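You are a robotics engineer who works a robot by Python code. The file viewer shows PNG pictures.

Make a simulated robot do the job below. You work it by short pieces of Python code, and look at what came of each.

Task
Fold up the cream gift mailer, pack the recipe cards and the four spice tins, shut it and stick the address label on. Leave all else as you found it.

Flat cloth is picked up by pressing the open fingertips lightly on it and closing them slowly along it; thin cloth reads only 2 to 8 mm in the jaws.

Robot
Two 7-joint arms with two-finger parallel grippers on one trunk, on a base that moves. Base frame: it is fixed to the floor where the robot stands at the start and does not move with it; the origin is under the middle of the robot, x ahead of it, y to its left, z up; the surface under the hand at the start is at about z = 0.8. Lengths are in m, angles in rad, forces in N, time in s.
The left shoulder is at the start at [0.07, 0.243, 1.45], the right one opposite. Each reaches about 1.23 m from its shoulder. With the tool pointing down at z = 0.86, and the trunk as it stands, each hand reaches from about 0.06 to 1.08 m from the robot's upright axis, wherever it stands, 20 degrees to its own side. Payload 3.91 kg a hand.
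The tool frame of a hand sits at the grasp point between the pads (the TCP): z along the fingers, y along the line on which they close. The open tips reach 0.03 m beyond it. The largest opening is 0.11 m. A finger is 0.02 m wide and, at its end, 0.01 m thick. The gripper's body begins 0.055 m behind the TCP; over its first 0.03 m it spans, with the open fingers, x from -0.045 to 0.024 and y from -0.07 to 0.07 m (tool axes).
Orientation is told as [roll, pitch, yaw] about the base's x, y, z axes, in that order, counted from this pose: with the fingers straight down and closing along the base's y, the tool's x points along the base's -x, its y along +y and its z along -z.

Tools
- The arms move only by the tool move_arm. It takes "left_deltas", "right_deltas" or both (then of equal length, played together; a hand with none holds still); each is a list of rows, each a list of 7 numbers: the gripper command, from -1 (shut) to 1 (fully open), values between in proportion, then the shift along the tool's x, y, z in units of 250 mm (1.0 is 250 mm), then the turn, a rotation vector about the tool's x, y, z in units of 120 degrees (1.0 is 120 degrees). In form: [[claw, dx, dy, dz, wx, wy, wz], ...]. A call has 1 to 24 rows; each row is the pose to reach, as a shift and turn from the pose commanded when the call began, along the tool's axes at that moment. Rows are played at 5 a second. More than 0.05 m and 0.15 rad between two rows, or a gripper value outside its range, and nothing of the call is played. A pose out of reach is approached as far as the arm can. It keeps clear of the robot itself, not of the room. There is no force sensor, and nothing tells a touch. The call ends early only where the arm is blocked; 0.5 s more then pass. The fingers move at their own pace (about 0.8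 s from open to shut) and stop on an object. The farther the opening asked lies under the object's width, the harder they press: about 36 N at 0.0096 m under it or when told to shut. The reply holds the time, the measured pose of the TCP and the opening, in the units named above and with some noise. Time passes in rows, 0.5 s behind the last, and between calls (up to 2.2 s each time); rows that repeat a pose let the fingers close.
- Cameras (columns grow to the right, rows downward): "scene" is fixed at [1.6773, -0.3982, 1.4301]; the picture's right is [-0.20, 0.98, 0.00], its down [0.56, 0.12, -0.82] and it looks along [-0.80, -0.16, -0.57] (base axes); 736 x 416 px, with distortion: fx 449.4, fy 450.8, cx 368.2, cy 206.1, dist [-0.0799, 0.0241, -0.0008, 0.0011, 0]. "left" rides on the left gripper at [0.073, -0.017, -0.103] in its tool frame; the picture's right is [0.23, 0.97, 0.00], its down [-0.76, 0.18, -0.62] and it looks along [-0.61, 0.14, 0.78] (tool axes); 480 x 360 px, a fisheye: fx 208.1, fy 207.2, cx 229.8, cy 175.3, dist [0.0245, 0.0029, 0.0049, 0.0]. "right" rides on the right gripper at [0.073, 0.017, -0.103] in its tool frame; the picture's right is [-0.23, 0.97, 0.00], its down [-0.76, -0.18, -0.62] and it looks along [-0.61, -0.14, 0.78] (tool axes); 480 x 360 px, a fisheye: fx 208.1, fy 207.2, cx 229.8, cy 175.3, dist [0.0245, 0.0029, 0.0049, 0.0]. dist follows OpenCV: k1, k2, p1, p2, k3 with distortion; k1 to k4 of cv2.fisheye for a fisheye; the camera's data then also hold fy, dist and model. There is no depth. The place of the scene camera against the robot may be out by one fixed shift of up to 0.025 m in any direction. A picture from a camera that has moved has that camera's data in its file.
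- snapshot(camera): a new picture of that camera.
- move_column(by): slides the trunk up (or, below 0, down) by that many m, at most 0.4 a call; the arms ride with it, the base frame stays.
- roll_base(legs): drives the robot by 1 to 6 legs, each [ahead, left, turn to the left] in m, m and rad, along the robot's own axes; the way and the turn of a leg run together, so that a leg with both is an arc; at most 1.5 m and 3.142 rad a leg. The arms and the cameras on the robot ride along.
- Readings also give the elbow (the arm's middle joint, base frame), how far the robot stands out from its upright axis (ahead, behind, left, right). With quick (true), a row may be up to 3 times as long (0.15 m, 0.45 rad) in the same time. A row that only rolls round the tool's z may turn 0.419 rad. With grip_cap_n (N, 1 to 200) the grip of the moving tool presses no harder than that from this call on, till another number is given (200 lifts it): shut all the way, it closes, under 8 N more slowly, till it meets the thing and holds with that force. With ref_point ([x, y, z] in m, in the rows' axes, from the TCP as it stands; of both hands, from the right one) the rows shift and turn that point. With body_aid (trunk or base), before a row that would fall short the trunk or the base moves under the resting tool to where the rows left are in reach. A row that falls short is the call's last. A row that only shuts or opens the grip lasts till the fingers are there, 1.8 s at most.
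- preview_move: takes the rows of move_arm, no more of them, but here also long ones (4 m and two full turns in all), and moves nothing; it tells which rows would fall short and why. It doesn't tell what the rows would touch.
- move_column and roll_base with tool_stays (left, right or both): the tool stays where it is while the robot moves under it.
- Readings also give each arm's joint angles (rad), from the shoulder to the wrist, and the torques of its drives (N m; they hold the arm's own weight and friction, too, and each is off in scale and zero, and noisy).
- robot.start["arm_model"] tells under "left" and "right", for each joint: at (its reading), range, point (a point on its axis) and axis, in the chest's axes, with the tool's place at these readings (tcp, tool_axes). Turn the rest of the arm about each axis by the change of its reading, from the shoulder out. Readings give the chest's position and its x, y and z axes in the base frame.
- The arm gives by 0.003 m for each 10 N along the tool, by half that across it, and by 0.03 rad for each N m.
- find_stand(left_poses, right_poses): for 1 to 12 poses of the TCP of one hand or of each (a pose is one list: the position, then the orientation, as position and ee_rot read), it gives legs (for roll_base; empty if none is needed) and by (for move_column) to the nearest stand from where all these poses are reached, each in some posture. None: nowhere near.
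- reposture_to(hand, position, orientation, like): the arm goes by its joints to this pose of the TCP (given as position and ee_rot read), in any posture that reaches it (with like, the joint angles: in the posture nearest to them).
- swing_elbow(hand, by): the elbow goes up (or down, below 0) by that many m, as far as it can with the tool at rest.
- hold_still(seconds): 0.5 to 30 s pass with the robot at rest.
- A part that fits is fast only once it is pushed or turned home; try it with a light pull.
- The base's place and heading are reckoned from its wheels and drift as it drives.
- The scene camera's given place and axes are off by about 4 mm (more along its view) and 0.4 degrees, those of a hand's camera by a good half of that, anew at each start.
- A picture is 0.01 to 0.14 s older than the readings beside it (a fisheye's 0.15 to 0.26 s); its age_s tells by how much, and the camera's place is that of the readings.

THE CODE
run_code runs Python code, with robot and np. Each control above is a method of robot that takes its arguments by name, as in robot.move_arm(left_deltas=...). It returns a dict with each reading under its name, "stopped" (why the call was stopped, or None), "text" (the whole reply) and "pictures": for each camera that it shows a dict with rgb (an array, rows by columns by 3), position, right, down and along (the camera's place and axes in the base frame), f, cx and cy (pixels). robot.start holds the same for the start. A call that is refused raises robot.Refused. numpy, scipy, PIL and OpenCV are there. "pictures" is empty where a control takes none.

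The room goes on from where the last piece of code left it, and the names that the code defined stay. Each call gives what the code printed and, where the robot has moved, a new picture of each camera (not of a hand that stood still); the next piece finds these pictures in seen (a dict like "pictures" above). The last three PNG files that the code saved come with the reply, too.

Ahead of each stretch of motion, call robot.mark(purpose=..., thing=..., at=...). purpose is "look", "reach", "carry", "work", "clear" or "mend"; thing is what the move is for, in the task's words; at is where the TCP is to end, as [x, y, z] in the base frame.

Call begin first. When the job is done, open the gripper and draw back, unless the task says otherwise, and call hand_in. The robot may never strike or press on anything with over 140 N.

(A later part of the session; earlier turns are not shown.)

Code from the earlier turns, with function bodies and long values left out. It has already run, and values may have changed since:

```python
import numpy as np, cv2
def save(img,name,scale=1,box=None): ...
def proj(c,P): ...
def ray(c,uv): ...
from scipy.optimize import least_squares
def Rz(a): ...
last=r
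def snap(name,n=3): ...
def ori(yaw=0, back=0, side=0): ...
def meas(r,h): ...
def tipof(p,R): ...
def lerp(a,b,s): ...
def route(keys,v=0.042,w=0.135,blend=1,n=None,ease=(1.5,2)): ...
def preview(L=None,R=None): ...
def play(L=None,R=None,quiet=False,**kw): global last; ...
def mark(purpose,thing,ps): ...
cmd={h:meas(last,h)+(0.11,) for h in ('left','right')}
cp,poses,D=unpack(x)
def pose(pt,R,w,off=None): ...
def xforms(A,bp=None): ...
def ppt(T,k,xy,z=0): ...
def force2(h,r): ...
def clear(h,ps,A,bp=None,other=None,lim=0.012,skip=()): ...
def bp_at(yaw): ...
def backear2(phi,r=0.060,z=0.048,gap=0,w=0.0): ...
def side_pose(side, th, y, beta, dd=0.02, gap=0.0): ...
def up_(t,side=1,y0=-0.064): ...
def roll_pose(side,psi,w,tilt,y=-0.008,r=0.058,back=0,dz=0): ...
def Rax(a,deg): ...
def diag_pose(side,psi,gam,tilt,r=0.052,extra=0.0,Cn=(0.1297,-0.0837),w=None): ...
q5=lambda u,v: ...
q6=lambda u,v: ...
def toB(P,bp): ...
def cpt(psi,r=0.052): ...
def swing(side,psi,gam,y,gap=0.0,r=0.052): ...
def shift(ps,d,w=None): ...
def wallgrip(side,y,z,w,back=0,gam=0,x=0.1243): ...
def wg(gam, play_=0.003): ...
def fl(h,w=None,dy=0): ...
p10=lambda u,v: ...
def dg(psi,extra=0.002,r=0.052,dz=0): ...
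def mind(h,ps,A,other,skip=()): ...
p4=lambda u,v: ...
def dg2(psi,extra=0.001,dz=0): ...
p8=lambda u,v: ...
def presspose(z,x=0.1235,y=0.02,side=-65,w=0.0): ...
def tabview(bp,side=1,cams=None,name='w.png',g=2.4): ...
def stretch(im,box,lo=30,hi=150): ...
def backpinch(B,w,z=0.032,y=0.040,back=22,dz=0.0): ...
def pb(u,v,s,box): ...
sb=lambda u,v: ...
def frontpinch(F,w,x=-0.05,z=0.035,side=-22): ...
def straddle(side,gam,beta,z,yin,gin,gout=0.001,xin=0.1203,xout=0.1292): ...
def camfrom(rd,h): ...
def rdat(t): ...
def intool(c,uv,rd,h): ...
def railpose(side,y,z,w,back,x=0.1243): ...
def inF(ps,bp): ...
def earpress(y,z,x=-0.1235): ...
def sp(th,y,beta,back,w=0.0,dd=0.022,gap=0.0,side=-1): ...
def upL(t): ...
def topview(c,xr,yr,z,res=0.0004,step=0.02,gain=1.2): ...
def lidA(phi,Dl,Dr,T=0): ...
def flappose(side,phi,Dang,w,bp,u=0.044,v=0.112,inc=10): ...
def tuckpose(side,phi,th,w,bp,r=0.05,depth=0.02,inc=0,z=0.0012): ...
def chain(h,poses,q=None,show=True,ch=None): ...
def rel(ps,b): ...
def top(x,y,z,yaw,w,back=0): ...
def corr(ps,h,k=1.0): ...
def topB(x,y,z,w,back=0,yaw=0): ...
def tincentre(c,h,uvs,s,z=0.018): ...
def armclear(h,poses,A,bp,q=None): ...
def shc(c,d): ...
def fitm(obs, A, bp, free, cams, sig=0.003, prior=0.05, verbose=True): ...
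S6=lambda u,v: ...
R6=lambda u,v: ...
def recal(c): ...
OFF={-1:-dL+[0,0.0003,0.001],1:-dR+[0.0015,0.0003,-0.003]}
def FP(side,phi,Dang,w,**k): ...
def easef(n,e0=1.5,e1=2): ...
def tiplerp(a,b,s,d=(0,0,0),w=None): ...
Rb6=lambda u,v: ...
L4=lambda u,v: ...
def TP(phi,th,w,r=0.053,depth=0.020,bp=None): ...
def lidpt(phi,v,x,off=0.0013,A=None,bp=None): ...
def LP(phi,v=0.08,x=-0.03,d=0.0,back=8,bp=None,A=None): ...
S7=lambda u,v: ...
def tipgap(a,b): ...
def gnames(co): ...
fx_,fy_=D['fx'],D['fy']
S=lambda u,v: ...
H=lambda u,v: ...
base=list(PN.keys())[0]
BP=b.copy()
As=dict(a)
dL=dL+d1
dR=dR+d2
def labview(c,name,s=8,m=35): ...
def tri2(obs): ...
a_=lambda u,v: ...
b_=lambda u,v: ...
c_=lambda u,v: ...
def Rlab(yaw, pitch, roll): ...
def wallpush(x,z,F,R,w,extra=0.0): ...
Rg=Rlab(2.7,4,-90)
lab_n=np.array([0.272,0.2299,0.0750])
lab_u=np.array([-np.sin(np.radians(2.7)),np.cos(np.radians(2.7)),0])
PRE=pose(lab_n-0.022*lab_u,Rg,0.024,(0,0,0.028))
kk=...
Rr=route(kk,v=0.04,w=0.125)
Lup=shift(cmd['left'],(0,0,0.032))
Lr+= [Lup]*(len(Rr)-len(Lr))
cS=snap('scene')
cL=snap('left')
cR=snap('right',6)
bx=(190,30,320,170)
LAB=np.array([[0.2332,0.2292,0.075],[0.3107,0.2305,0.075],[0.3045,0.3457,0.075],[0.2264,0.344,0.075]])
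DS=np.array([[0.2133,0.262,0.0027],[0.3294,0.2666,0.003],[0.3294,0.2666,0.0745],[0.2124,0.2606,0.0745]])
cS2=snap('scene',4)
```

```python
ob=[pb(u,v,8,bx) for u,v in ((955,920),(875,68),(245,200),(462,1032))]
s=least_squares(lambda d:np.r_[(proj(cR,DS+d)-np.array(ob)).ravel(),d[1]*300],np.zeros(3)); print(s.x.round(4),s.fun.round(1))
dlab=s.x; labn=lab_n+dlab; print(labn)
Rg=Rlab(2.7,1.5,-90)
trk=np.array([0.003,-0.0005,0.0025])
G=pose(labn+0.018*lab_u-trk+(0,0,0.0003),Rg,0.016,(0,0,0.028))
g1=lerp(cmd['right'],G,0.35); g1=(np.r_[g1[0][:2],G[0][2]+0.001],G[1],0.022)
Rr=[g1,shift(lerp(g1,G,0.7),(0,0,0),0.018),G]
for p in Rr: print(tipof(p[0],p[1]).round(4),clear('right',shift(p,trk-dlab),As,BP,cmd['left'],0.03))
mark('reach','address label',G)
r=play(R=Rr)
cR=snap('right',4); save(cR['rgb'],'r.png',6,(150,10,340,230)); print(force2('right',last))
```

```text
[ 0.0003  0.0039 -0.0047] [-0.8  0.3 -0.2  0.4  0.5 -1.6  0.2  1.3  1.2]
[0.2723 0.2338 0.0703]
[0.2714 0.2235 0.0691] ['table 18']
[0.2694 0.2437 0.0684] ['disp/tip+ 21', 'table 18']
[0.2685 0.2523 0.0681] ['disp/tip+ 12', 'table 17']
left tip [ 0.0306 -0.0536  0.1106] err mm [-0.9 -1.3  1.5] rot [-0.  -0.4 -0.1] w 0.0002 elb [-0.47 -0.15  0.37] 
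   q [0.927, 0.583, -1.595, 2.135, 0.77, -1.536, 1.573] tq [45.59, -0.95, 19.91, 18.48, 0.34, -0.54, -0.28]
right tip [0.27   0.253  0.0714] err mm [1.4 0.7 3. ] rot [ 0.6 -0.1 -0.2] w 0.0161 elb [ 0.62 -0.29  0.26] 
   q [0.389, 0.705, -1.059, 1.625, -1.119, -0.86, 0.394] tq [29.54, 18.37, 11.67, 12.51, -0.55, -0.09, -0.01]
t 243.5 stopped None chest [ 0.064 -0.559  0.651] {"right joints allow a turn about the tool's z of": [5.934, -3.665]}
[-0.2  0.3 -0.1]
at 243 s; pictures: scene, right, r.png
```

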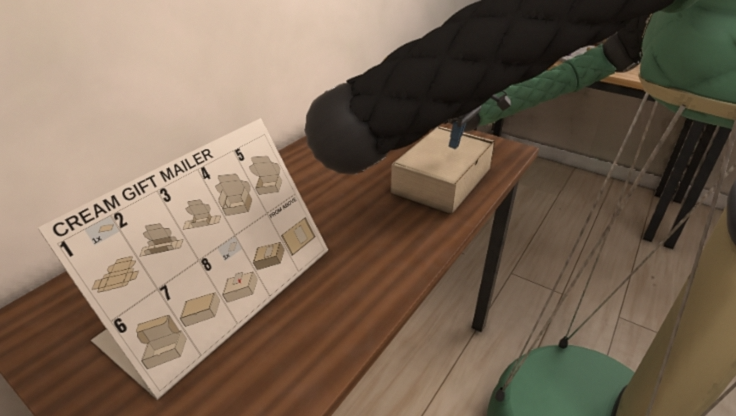

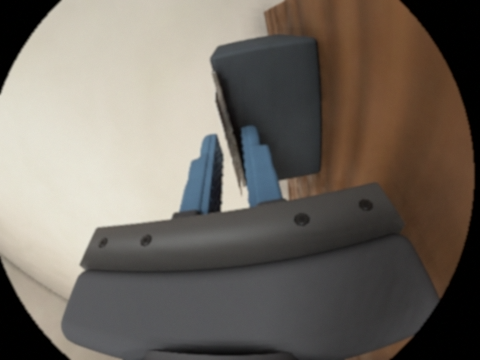

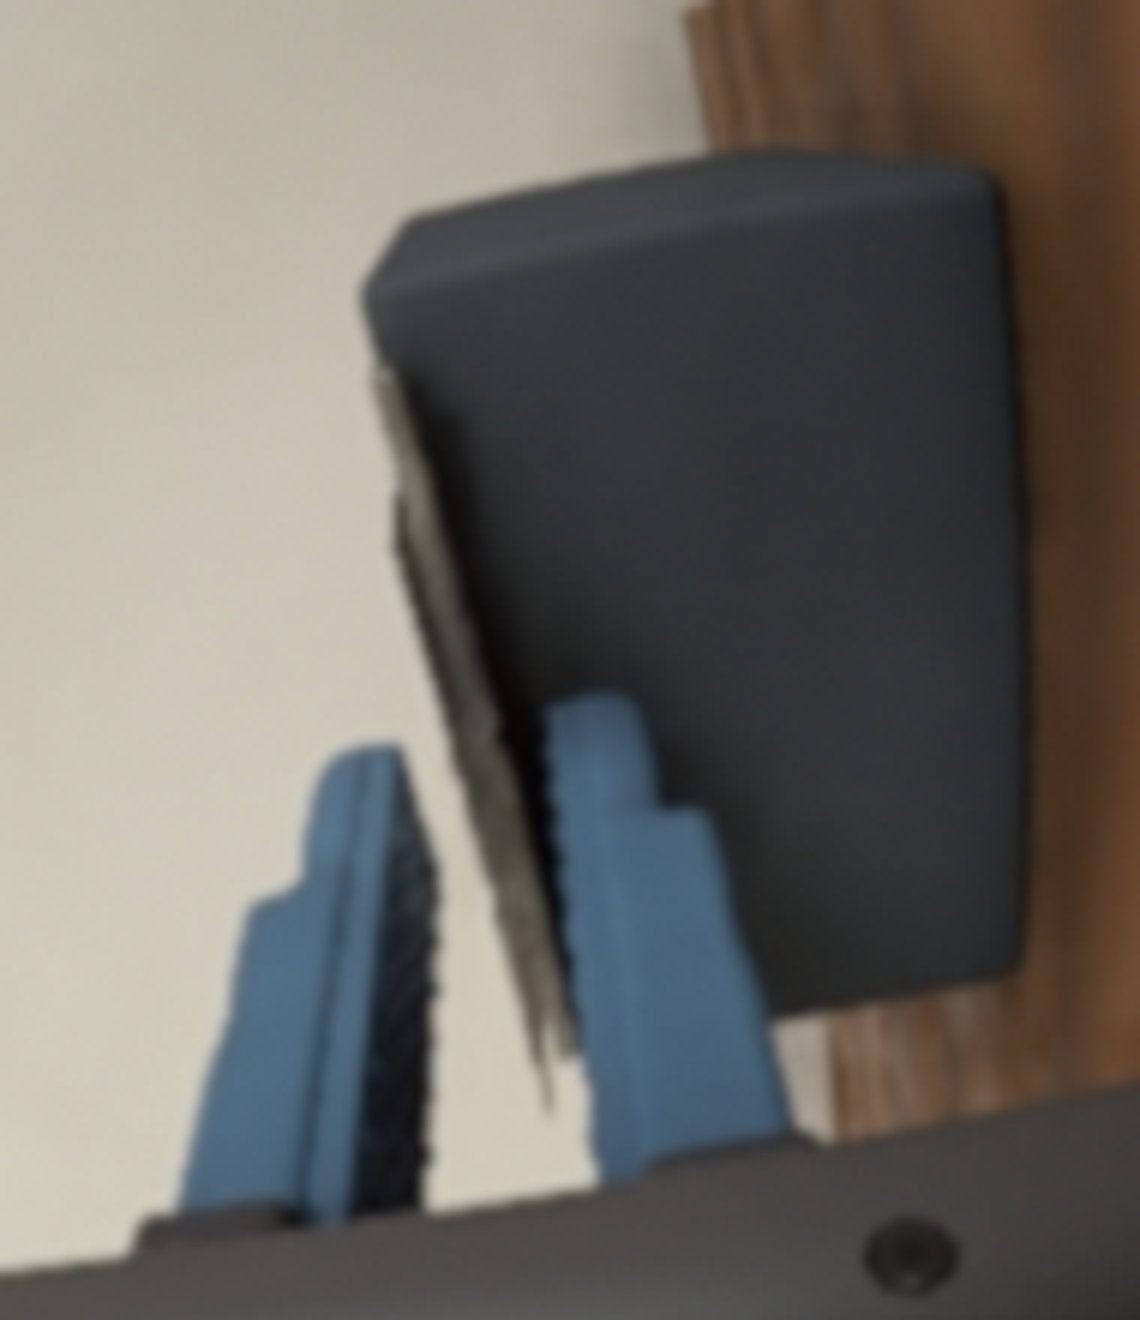

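```python
bx2=(150,10,340,230)
ob2=np.array([pb(u,v,6,bx2) for u,v in ((1022,972),(998,178),(364,292))])
s=least_squares(lambda d:np.r_[(proj(cR,DS[:3]+d)-ob2).ravel()],np.zeros(3)); print(s.x.round(4),s.fun.round(1))
ob3=np.array([pb(u,v,6,bx2) for u,v in ((551,1125),(392,548))])
rv=np.array([lab_u[1],-lab_u[0],0])
s3=least_squares(lambda c:(proj(cR,np.array([c-0.038*rv,c+0.038*rv]))-ob3).ravel(),labn); print(s3.x.round(4),s3.fun.round(1))
m=meas(last,'right'); print('near edge centre in tool',(m[1].T@(s3.x-m[0])).round(4))
print(((proj(cR,LAB+s.x)-bx2[:2]+0.5)*6).round(0))
```

```text
[-0.0012  0.0002 -0.0034] [-0.2  0.6 -0.3  0.2  0.4 -0.6]
[0.2703 0.2332 0.0726] [ 0.4 -0.1 -0.3  0.1]
near edge centre in tool [-0.0006 -0.0009  0.0083]
[[ 563. 1136.]
 [ 395.  550.]
 [ 426.  356.]
 [ 524.  734.]]
at 243 s; pictures: none, as the robot has not moved
```

```python
Gc=shift(cmd['right'],(0,0,0.0005),w=0.0)
mark('reach','address label',Gc)
r=play(R=[Gc],quiet=True); print(last['right_grip_width'],force2('right',last))
cR0=snap('right',2); save(cR0['rgb'],'r0.png',6,bx2)
```

```text
0.0002 [1.5 0.7 3.5]
at 244 s; pictures: scene, right, r0.png
```

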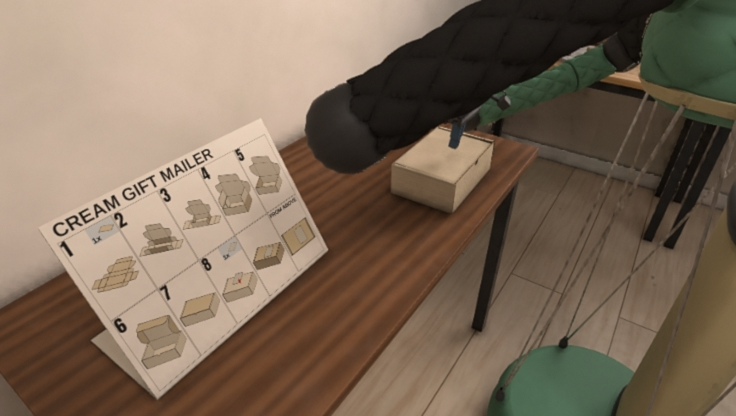

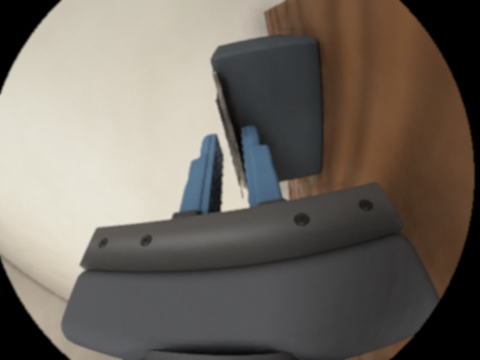

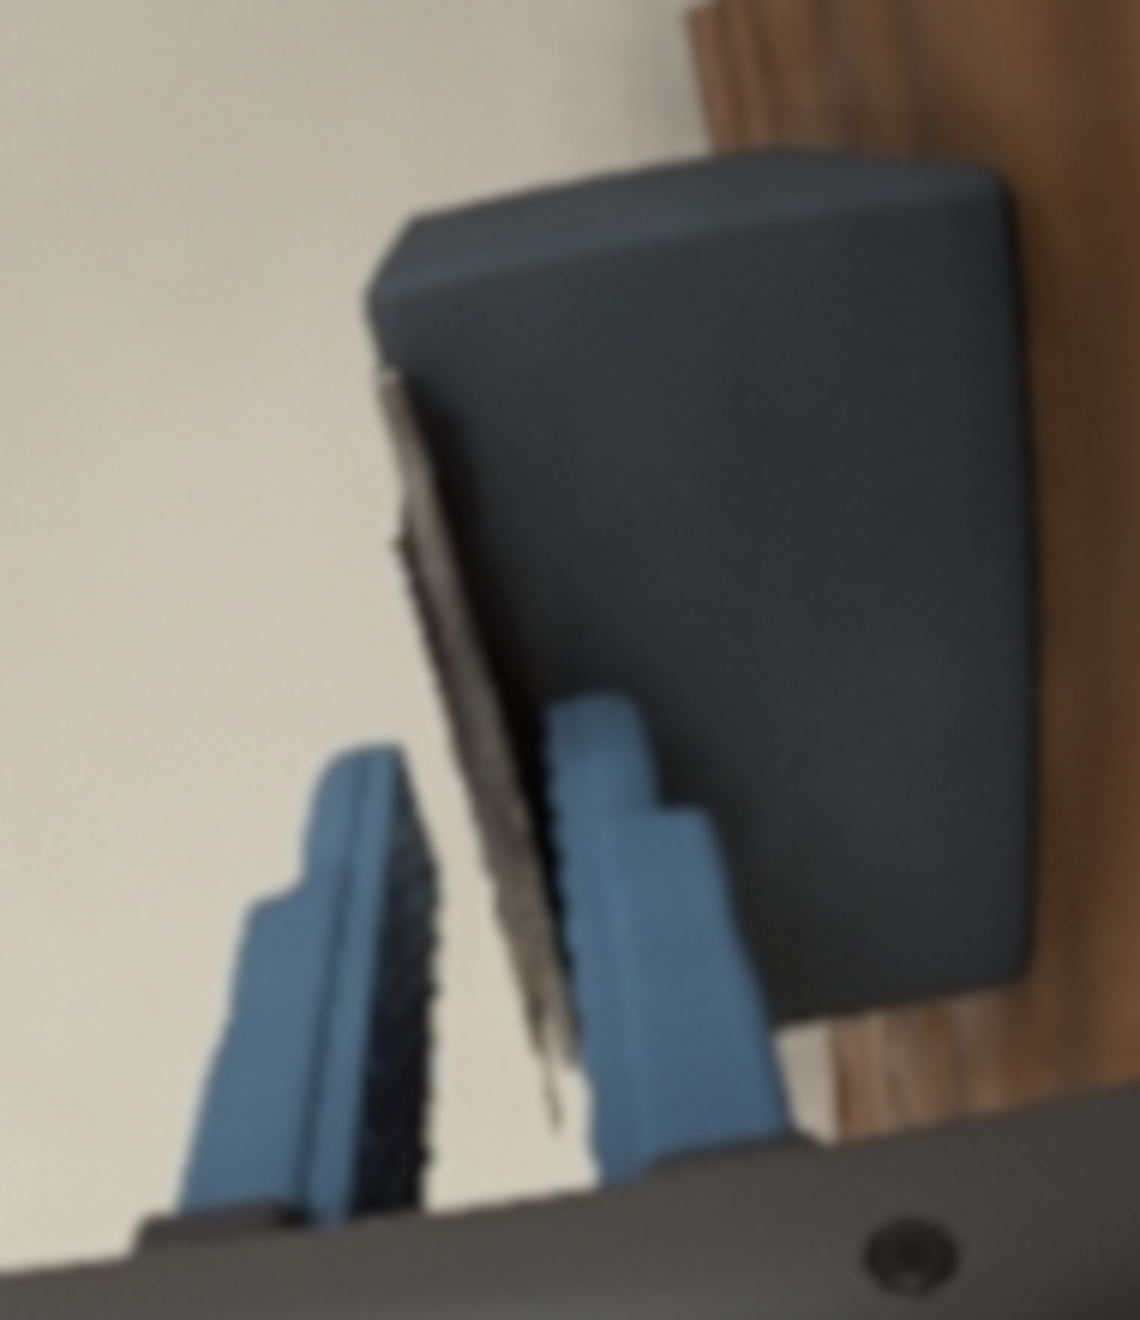

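```python
P1=shift(Gc,-0.003*lab_u+(0,0,0.003)); P2=shift(Gc,-0.010*lab_u+(0,0,0.010)); P3=shift(Gc,-0.020*lab_u+(0,0,0.020))
mark('carry','address label',P3)
r=play(R=[P1,P2,P3]); print(last['right_grip_width'],force2('right',last))
cR=snap('right',3); save(cR['rgb'],'r.png',5,(130,10,360,240)); cL=snap('left'); save(cL['rgb'],'l.png',6,(0,130,130,260))
```

```text
left tip [ 0.0306 -0.0536  0.1096] err mm [-1.  -1.1  0.5] rot [-0.2 -0.5 -0.1] w 0.0002 elb [-0.47 -0.15  0.37] 
   q [0.927, 0.583, -1.595, 2.133, 0.77, -1.534, 1.571] tq [46.8, -0.52, 20.02, 18.55, 0.28, -0.57, -0.26]
right tip [0.272  0.2324 0.0918] err mm [2.5 0.1 3. ] rot [ 0.5 -0.  -0.3] w 0.0001 elb [ 0.63 -0.3   0.27] 
   q [0.374, 0.745, -1.063, 1.705, -1.084, -0.89, 0.354] tq [28.87, 18.38, 11.8, 12.24, -0.68, -0.12, 0.04]
t 245.2 stopped None chest [ 0.064 -0.559  0.651] {"right joints allow a turn about the tool's z of": [5.76, -3.665]}
0.0001 [ 0.4 -1.3  0.2]
at 245 s; pictures: scene, right, r.png, l.png
```

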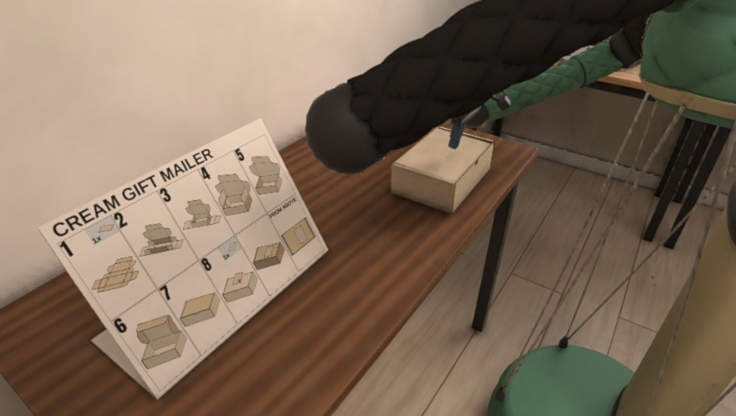

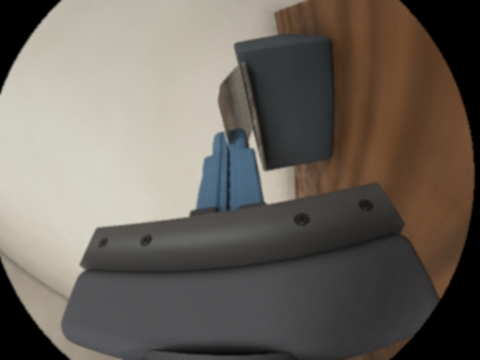

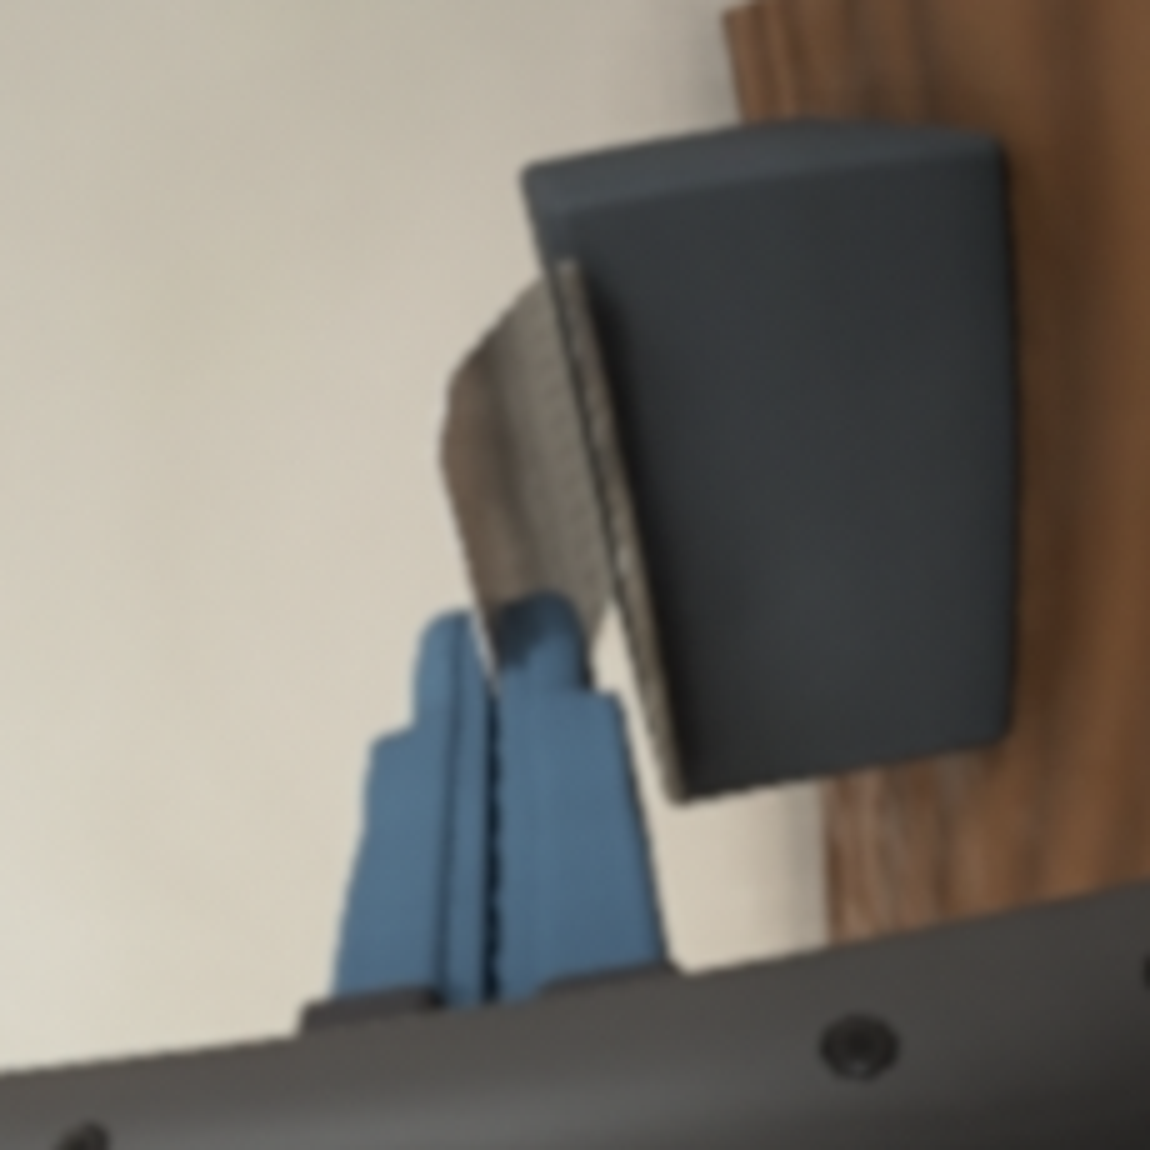

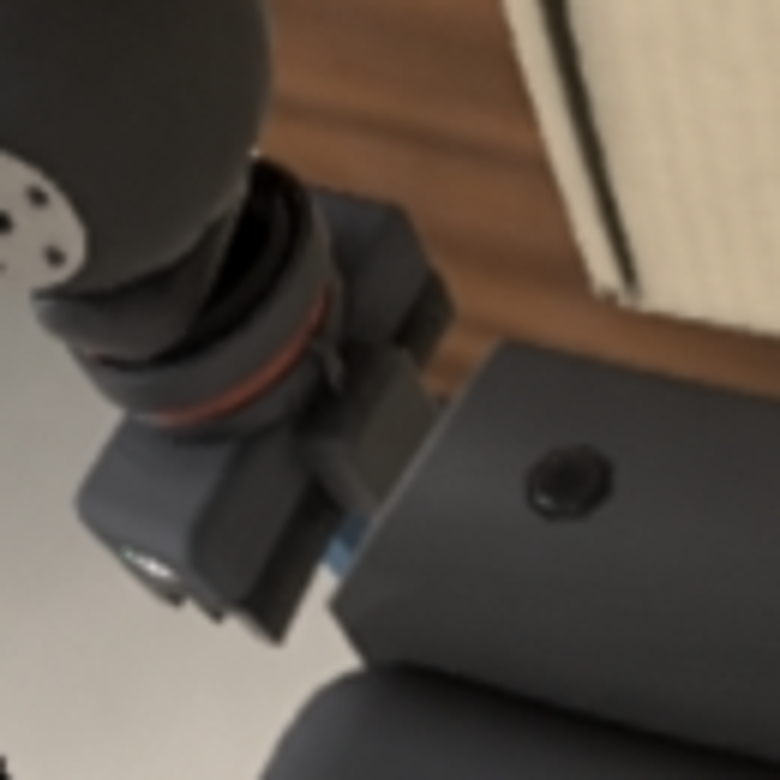

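```python
import cv2
cS8=snap('scene',8); cL8=snap('left',8)
save(cS8['rgb'],'s.png',14,(245,208,325,278)); save(cL8['rgb'],'l.png',16,(398,195,468,262))
```

```text
at 245 s; pictures: s.png, l.png
```

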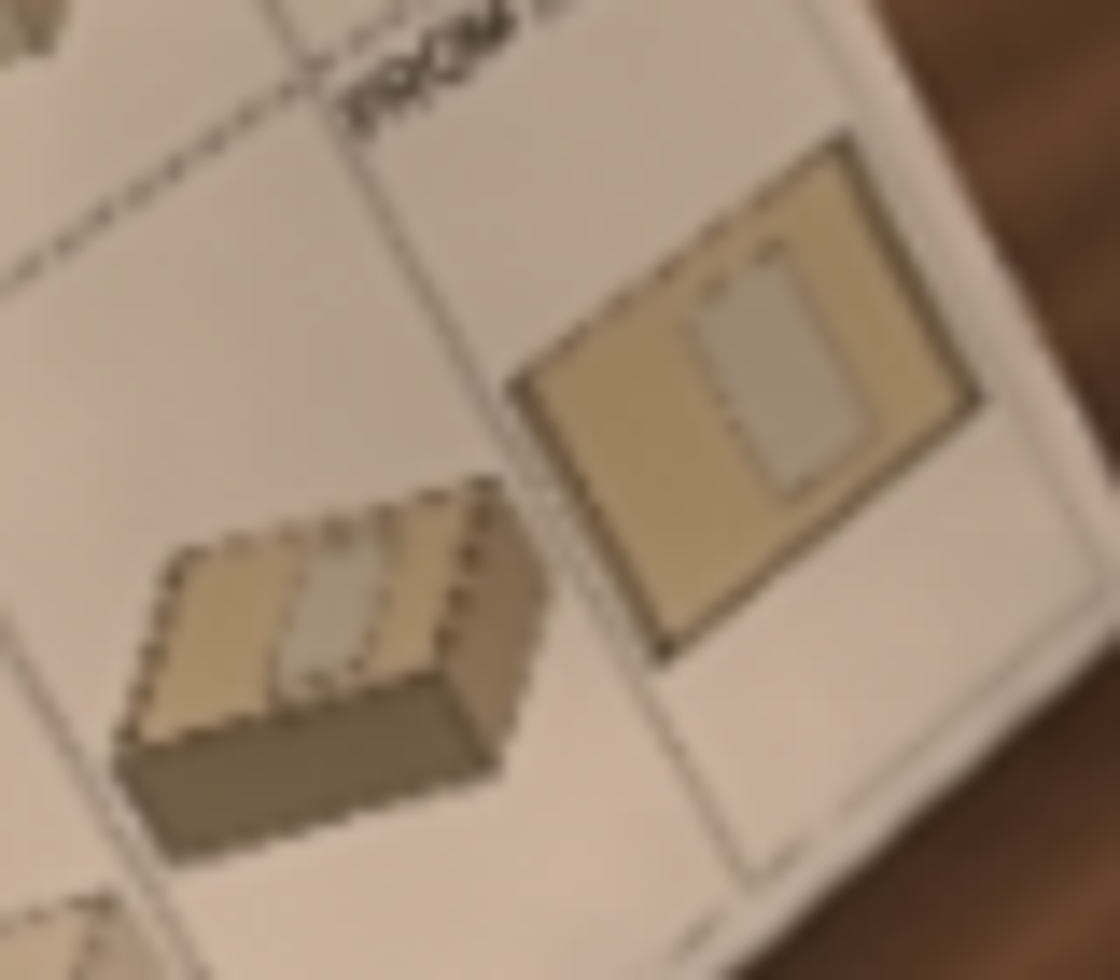

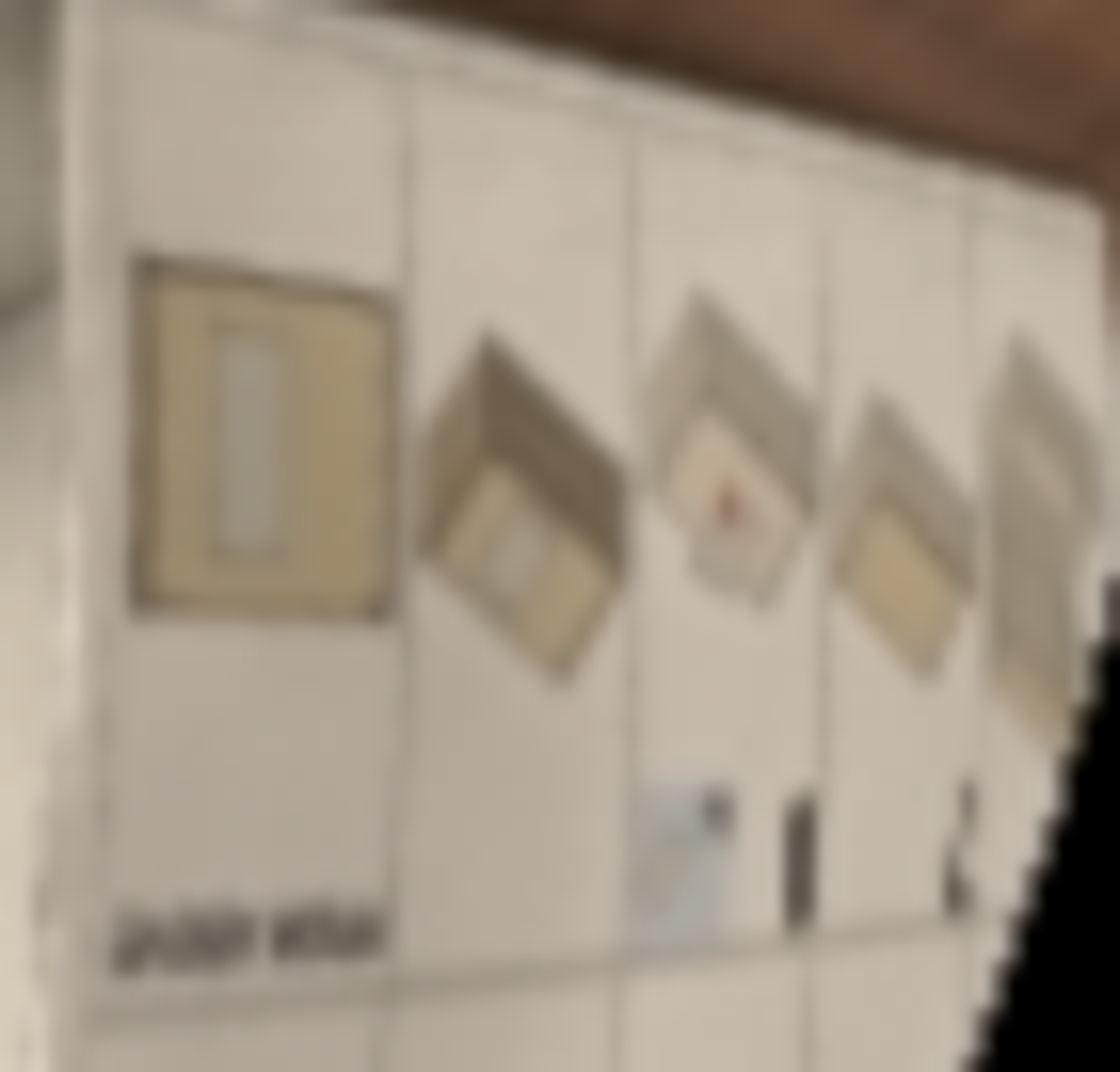

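```python
def nrm(c,uv):
    d=np.ravel(ray(c,np.array(uv,float))); return np.array([d@c['right'],d@c['down']])/(d@c['along'])
src=np.float32([nrm(cS8,H(*p)) for p in ((78,455),(523,238),(657,499),(314,798))]); Hm=cv2.getPerspectiveTransform(src,np.float32([[0,1],[1,1],[1,0],[0,0]]))
def bq(u,v):
    p=Hm@np.r_[nrm(cS8,pb(u,v,14,(245,208,325,278))),1]; return p[:2]/p[2]
Bq=np.array([bq(*p) for p in ((503,381),(848,127),(988,403),(661,668))]); Lq=np.array([bq(*p) for p in ((688,316),(781,240),(876,430),(787,503))])
print(Bq.round(4)); sc=np.array([0.2585,0.1675])/np.array([Bq[[1,2],0].mean()-Bq[[0,3],0].mean(),Bq[[0,1],1].mean()-Bq[[2,3],1].mean()])
print(((Lq-Bq.mean(0))*sc).round(4),((Lq-Bq.mean(0))*sc).mean(0).round(4))
# present box pose
cS=snap('scene',4); cL=snap('left',4)
save(cS['rgb'],'s.png',7,(370,85,540,220)); save(cL['rgb'],'l.png',2)
```

```text
[[0.7938 0.2919]
 [0.9666 0.2898]
 [0.9652 0.1342]
 [0.7946 0.135 ]]
[[-0.0143  0.0538]
 [ 0.0588  0.0559]
 [ 0.056  -0.0567]
 [-0.0146 -0.0573]] [ 0.0215 -0.0011]
at 245 s; pictures: s.png, l.png
```

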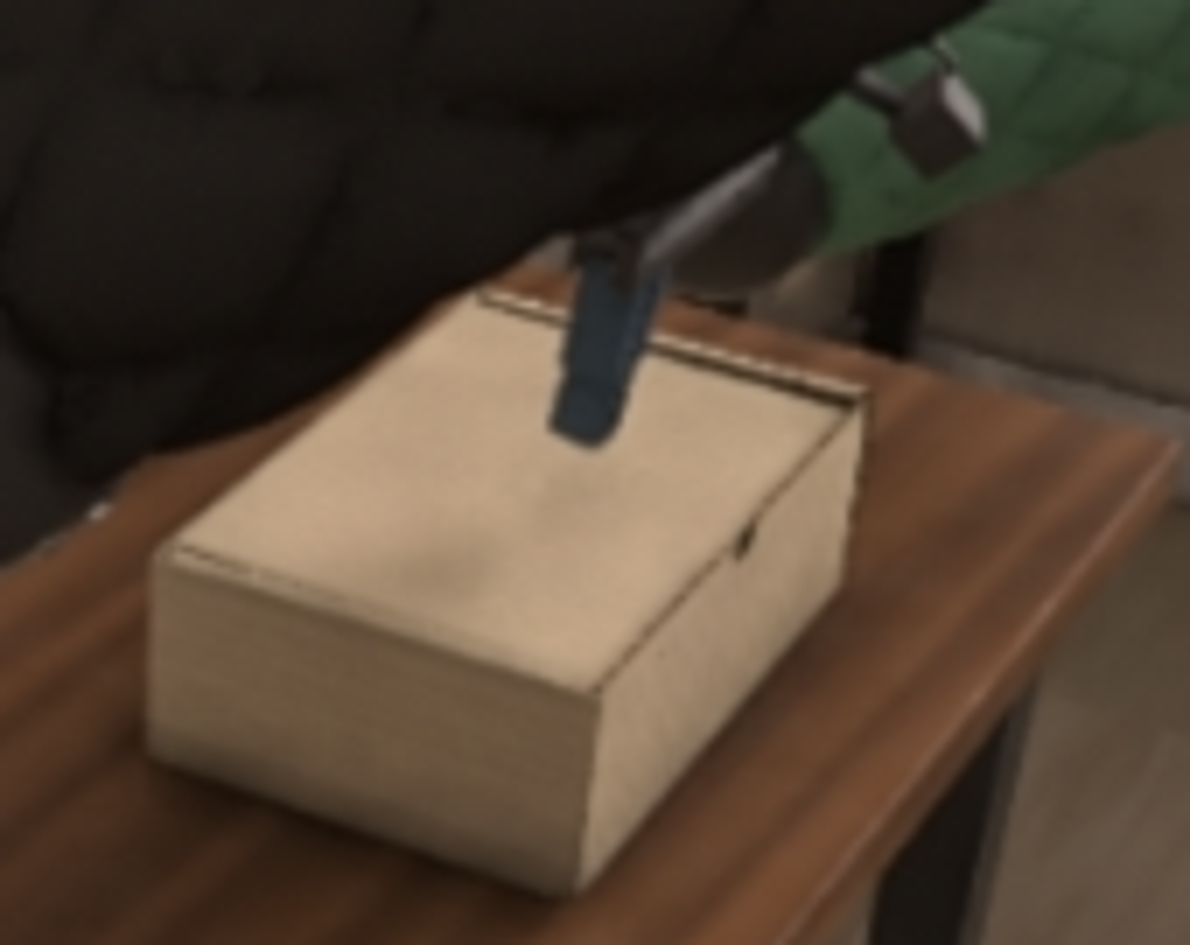

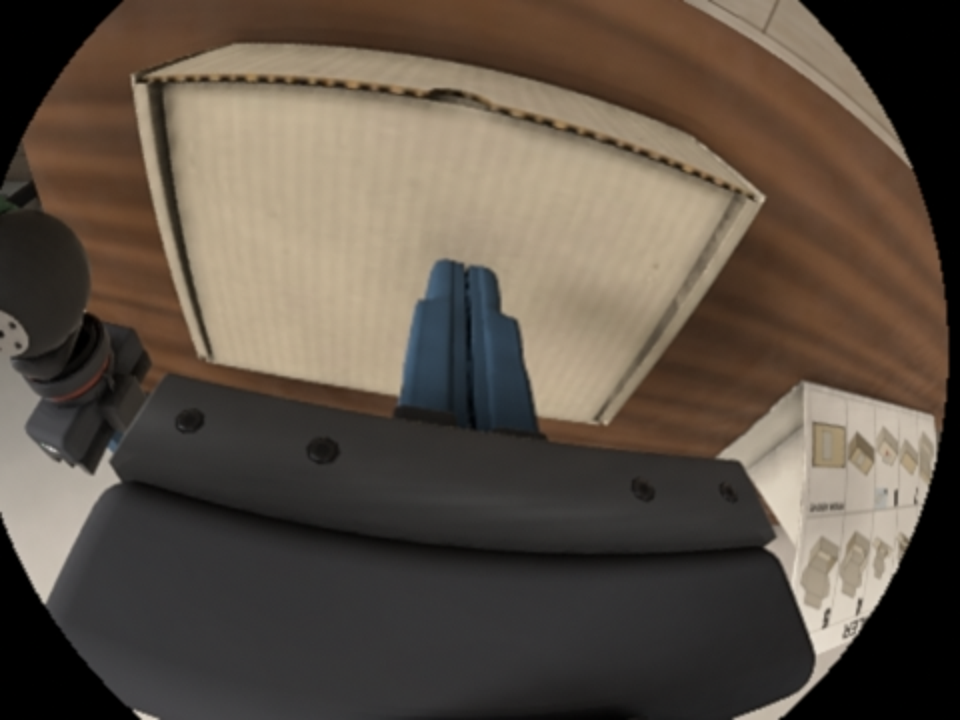

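```python
obs=[('S',base,(-fx_,fy_),S(148,752)),('S',base,(-fx_,-fy_),S(575,900)),('S',base,(fx_,-fy_),S(842,588)),
('S','lid',(-D['lx'],D['ly']),S(595,690)),('S','lid',(D['lx'],D['ly']),S(850,408)),('S','lid',(D['lx'],D['bw']),S(478,300)),
('L','lid',(-D['lx'],D['ly']),H(738,196)),('L','lid',(D['lx'],D['ly']),H(163,84)),
('L','Sl',(-D['so'],-D['sy']),H(766,198)),('L','Sr',(D['so'],-D['sy']),H(131,76)),
('L','Sl',(-D['so'],D['sy']),H(606,425)),('L','Sr',(D['so'],D['sy']),H(198,357))]
a,b,d1,d2=fitm(obs,As,BP,['x','y','w','lid'],dict(S=cS,L=shc(cL,dL),R=shc(cR,dR)))
BP=b.copy(); As=dict(a); dL=dL+d1; OFF[-1]=-dL; print(dL,np.degrees(BP[3]))
def Bw(x,y,z): return np.array([BP[0],BP[1],0])+Rz(BP[3])@np.array([x,y,0])+(0,0,z)
T=xforms(As,BP); print([np.ravel(ppt(T,'lid',(0.02,D['bw']+v),-0.0013)).round(4) for v in (0.025,0.08,0.137)])
yawB=np.degrees(BP[3])
LW=pose(Bw(0.0215,0.085,0.125)+OFF[-1],Rz(BP[3])@ori(0,8,0),0.0,(0,0,0.028))
Rc=Rlab(yawB,3,-90)
M1=pose([0.215,-0.02,0.175],Rc,0.0,(0,0,0.028))
kk=[cmd['right'],shift(cmd['right'],-0.03*lab_u+(0,0,0.05)),pose([0.262,0.11,0.172],Rc,0.0,(0,0,0.028)),M1]
Rr=route(kk,v=0.034); Lr=route([cmd['left'],LW],n=len(Rr))
print(len(Rr),len(Lr))
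for p,l in zip(Rr,Lr): print(tipof(p[0],p[1]).round(4),tipof(l[0],l[1]).round(4),clear('right',shift(p,dR),As,BP,l,0.04))
print(armclear('left',Lr,As,BP)[0]); print(armclear('right',Rr,As,BP)[0])
preview(L=Lr,R=Rr)
```

```text
res [ 0.5  0.5 -0.8 -0.  -0.2 -1.3  0.4 -0.1  0.3  0.7 -1.   0.3 -0.5 -0.1 -0.8 -0.2  0.  -0.3  0.8 -1.4 -0.8  1.2  2.   2.5] 
 [ 0.0422 -0.0336  0.002   0.0724] {'lid': 91.7} dL [ 0.0024 -0.0013 -0.0017] dR [0. 0. 0.]
[ 0.002  -0.0021 -0.0009] 4.147532227264846
[array([0.058 , 0.0242, 0.083 ]), array([ 0.062 , -0.0306,  0.0816]), array([ 0.0661, -0.0875,  0.0801])]
11 11
[0.2697 0.2269 0.0976] [ 0.0322 -0.0485  0.1097] []
[0.2704 0.2118 0.1224] [ 0.0346 -0.0379  0.1114] []
[0.2695 0.1885 0.143 ] [ 0.0372 -0.0263  0.1132] []
[0.2667 0.159  0.1543] [ 0.0398 -0.0147  0.115 ] []
[0.2638 0.1294 0.1649] [ 0.0424 -0.0031  0.1168] []
[0.2577 0.0992 0.1718] [0.045  0.0084 0.1186] []
[0.2473 0.0693 0.1729] [0.0477 0.02   0.1205] []
[0.2365 0.0396 0.1736] [0.0503 0.0316 0.1223] []
[0.2258 0.0098 0.1743] [0.0529 0.0432 0.1241] []
[ 0.2177 -0.0126  0.1748] [0.0549 0.0519 0.1255] []
[ 0.215 -0.02   0.175] [0.0555 0.0548 0.1259] []
['box 245', 'box 248', 'box 249', 'box 251', 'box 252', 'box 254', 'box 255', 'box 257', 'box 258', 'box 260', 'box 260']
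['box 114', 'box 121', 'box 129', 'box 134', 'box 139', 'box 141', 'box 140', 'box 146', 'box 158', 'box 171', 'box 175']
every row is in reach
at 245 s; pictures: scene
```

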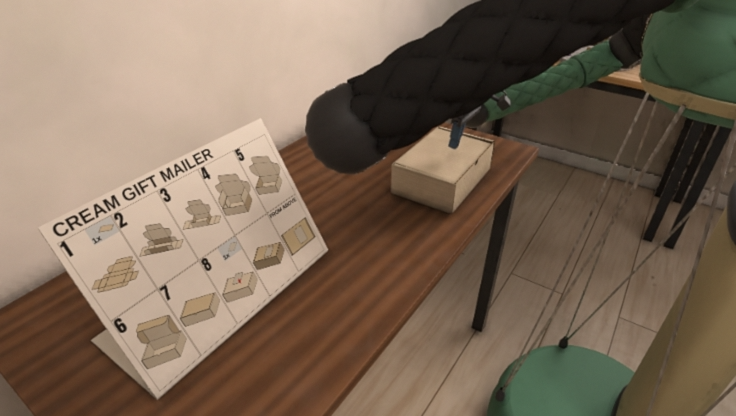

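```python
M1=pose([0.222,-0.03,0.175],Rc,0.0,(0,0,0.028))
kk=[cmd['right'],shift(cmd['right'],-0.03*lab_u+(0,0,0.05)),pose([0.262,0.11,0.172],Rc,0.0,(0,0,0.028)),M1]
Rr=route(kk,v=0.034); Lr=route([cmd['left'],LW],n=len(Rr))
mark('carry','address label',M1)
r=play(L=Lr,R=Rr)
cS=snap('scene'); cL=snap('left'); cR=snap('right')
save(cS['rgb'],'s.png',7,(370,65,540,200)); save(cL['rgb'],'l.png',2); save(cR['rgb'],'r.png',2)
```

```text
left tip [0.0561 0.0539 0.128 ] err mm [ 0.4 -0.8  2. ] rot [-0.1 -0.5 -0.1] w 0.0002 elb [-0.43 -0.11  0.38] 
   q [0.997, 0.503, -1.52, 1.936, 0.878, -1.51, 1.464] tq [52.68, -1.81, 21.83, 17.16, 0.19, -0.48, -0.23]
right tip [ 0.2243 -0.0301  0.1767] err mm [ 2.  -0.1  1.3] rot [ 0.6  0.3 -0.6] w 0.0001 elb [ 0.7  -0.42  0.29] 
   q [0.106, 0.894, -1.147, 2.238, -1.155, -1.201, 0.133] tq [12.33, 21.01, 6.24, 15.22, -0.87, -0.01, 0.07]
t 247.7 stopped None chest [ 0.065 -0.56   0.649] {"left joints allow a turn about the tool's z of": [4.887, -2.443], "right joints allow a turn about the tool's z of": [4.538, -3.316]}
at 248 s; pictures: scene, right, left, s.png, l.png, r.png
```

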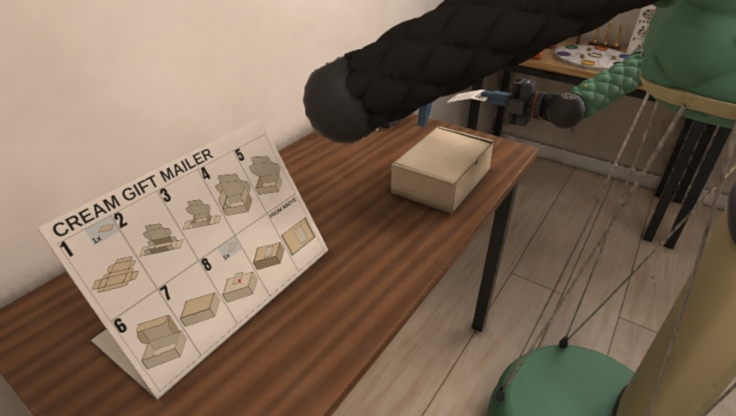

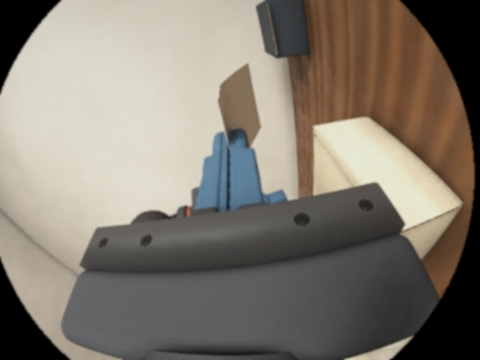

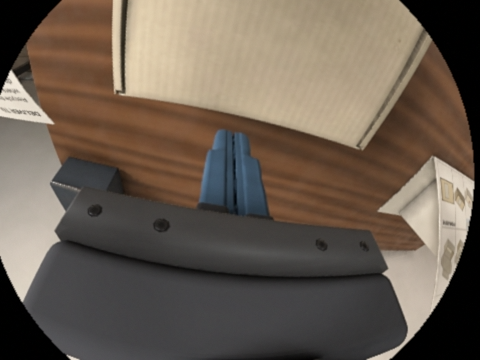

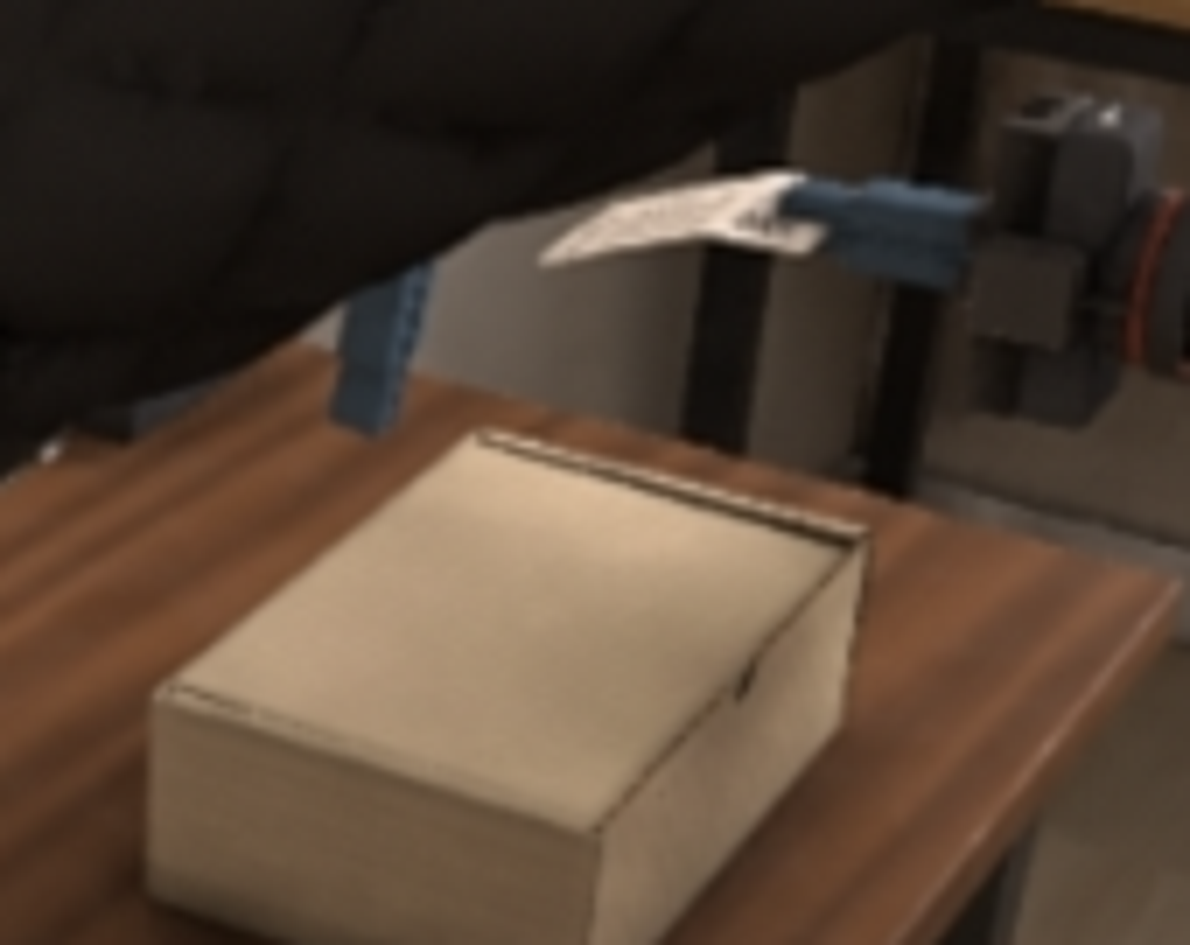

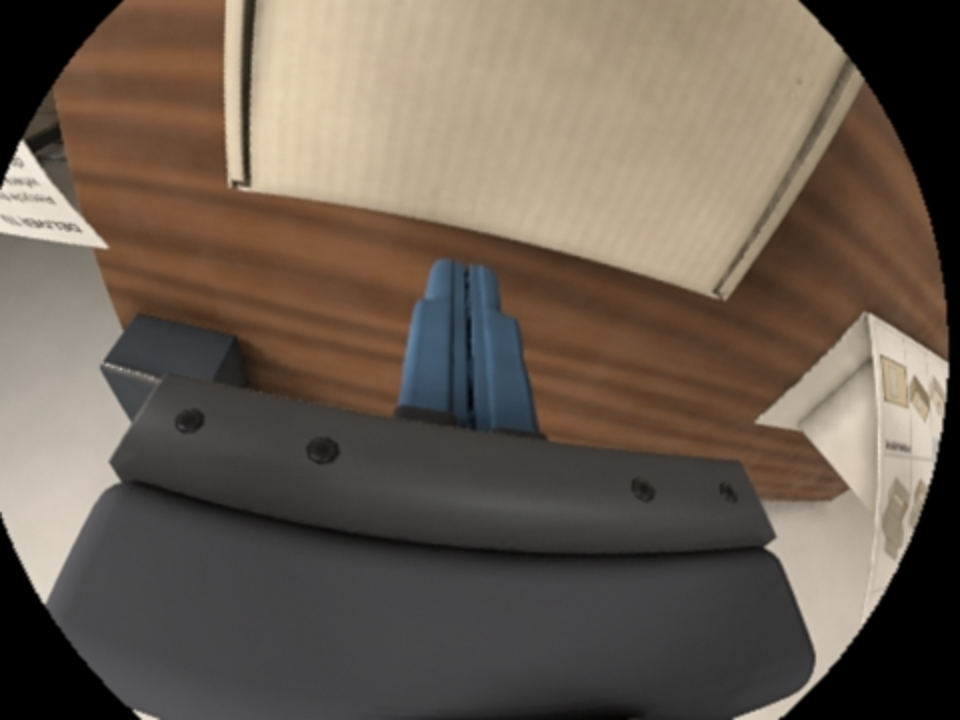

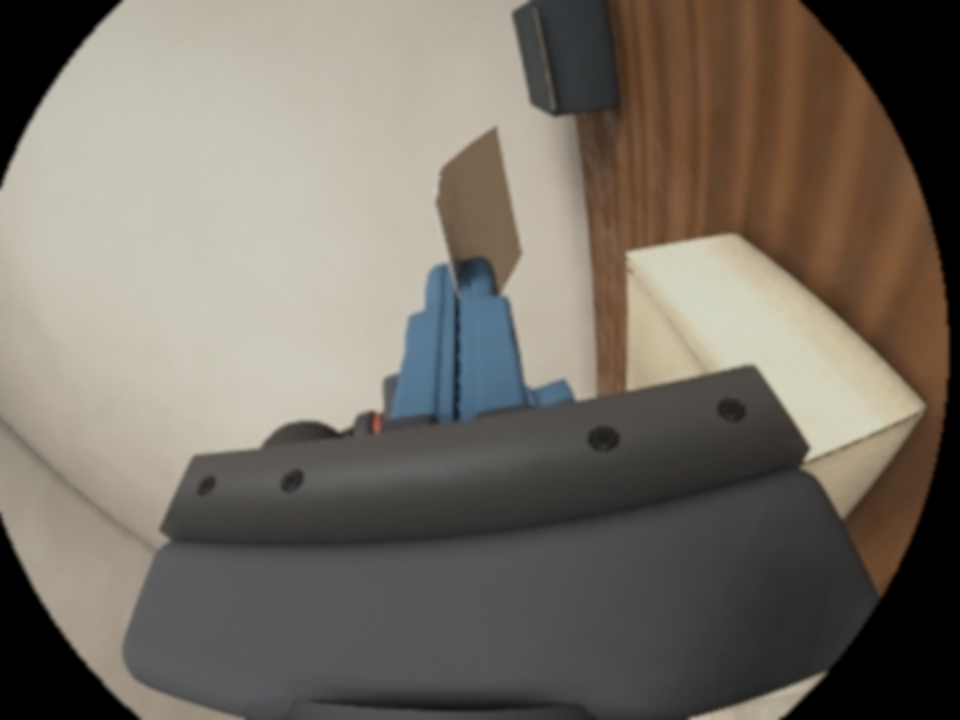

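```python
m=meas(last,'right')
def tri3(obs,x0):
    def f(X): return np.concatenate([proj(c,X)-uv for c,uv in obs])
    s=least_squares(f,x0); return s.x, f(s.x).round(1)
X,res=tri3([(cR,H(522,254)),(shc(cL,dL),H(108,247)),(cS,pb(537,266,7,(370,65)))],[0.18,0.05,0.14]); print(X.round(4),res,'tool',(m[1].T@(X-m[0])).round(4))
for uv,x in (((522,254),-0.0386),((496,126),0.0374),((441,170),0.0374),((436,202),0.0374)):
    d=m[1].T@np.ravel(ray(cR,H(*uv))); o=m[1].T@(cR['position']-m[0]); t=(x-o[0])/d[0]; print(uv,(o+t*d).round(4))
save(cR['rgb'],'r.png',10,(200,50,280,160))
# box in the right hand's frame
obs=[('R',base,(fx_,-fy_),H(926,406)),('R',base,(fx_,fy_),H(737,234)),('R','Sr',(D['so'],D['sy']),H(627,253))]
T=xforms(As,BP); P=np.array([np.ravel(ppt(T,k,xy)) for _,k,xy,_ in obs]); P[0]+=Rz(BP[3])@[0.0013,-0.0025,-0.002]; P[1]+=Rz(BP[3])@[0.0013,0.0025,-0.002]; U=np.array([o[3] for o in obs])
s=least_squares(lambda d:(proj(cR,P+d)-U).ravel(),np.zeros(3)); print(s.x.round(4),s.fun.round(1),'old',-dR)
```

```text
[0.1835 0.0515 0.1468] [-0.5 -0.1  0.1 -0.2 -0.4  0.3] tool [-0.0355  0.0266  0.1131]
(522, 254) [-0.0386  0.0274  0.1187]
(496, 126) [0.0374 0.0272 0.1206]
(441, 170) [0.0374 0.0014 0.0454]
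(436, 202) [0.0374 0.0017 0.0078]
[-0.0012  0.0018 -0.0038] [ 0.2 -0.  -0.7 -0.4  0.4  0.5] old [ 0.0049  0.0056 -0.0026]
at 248 s; pictures: r.png
```

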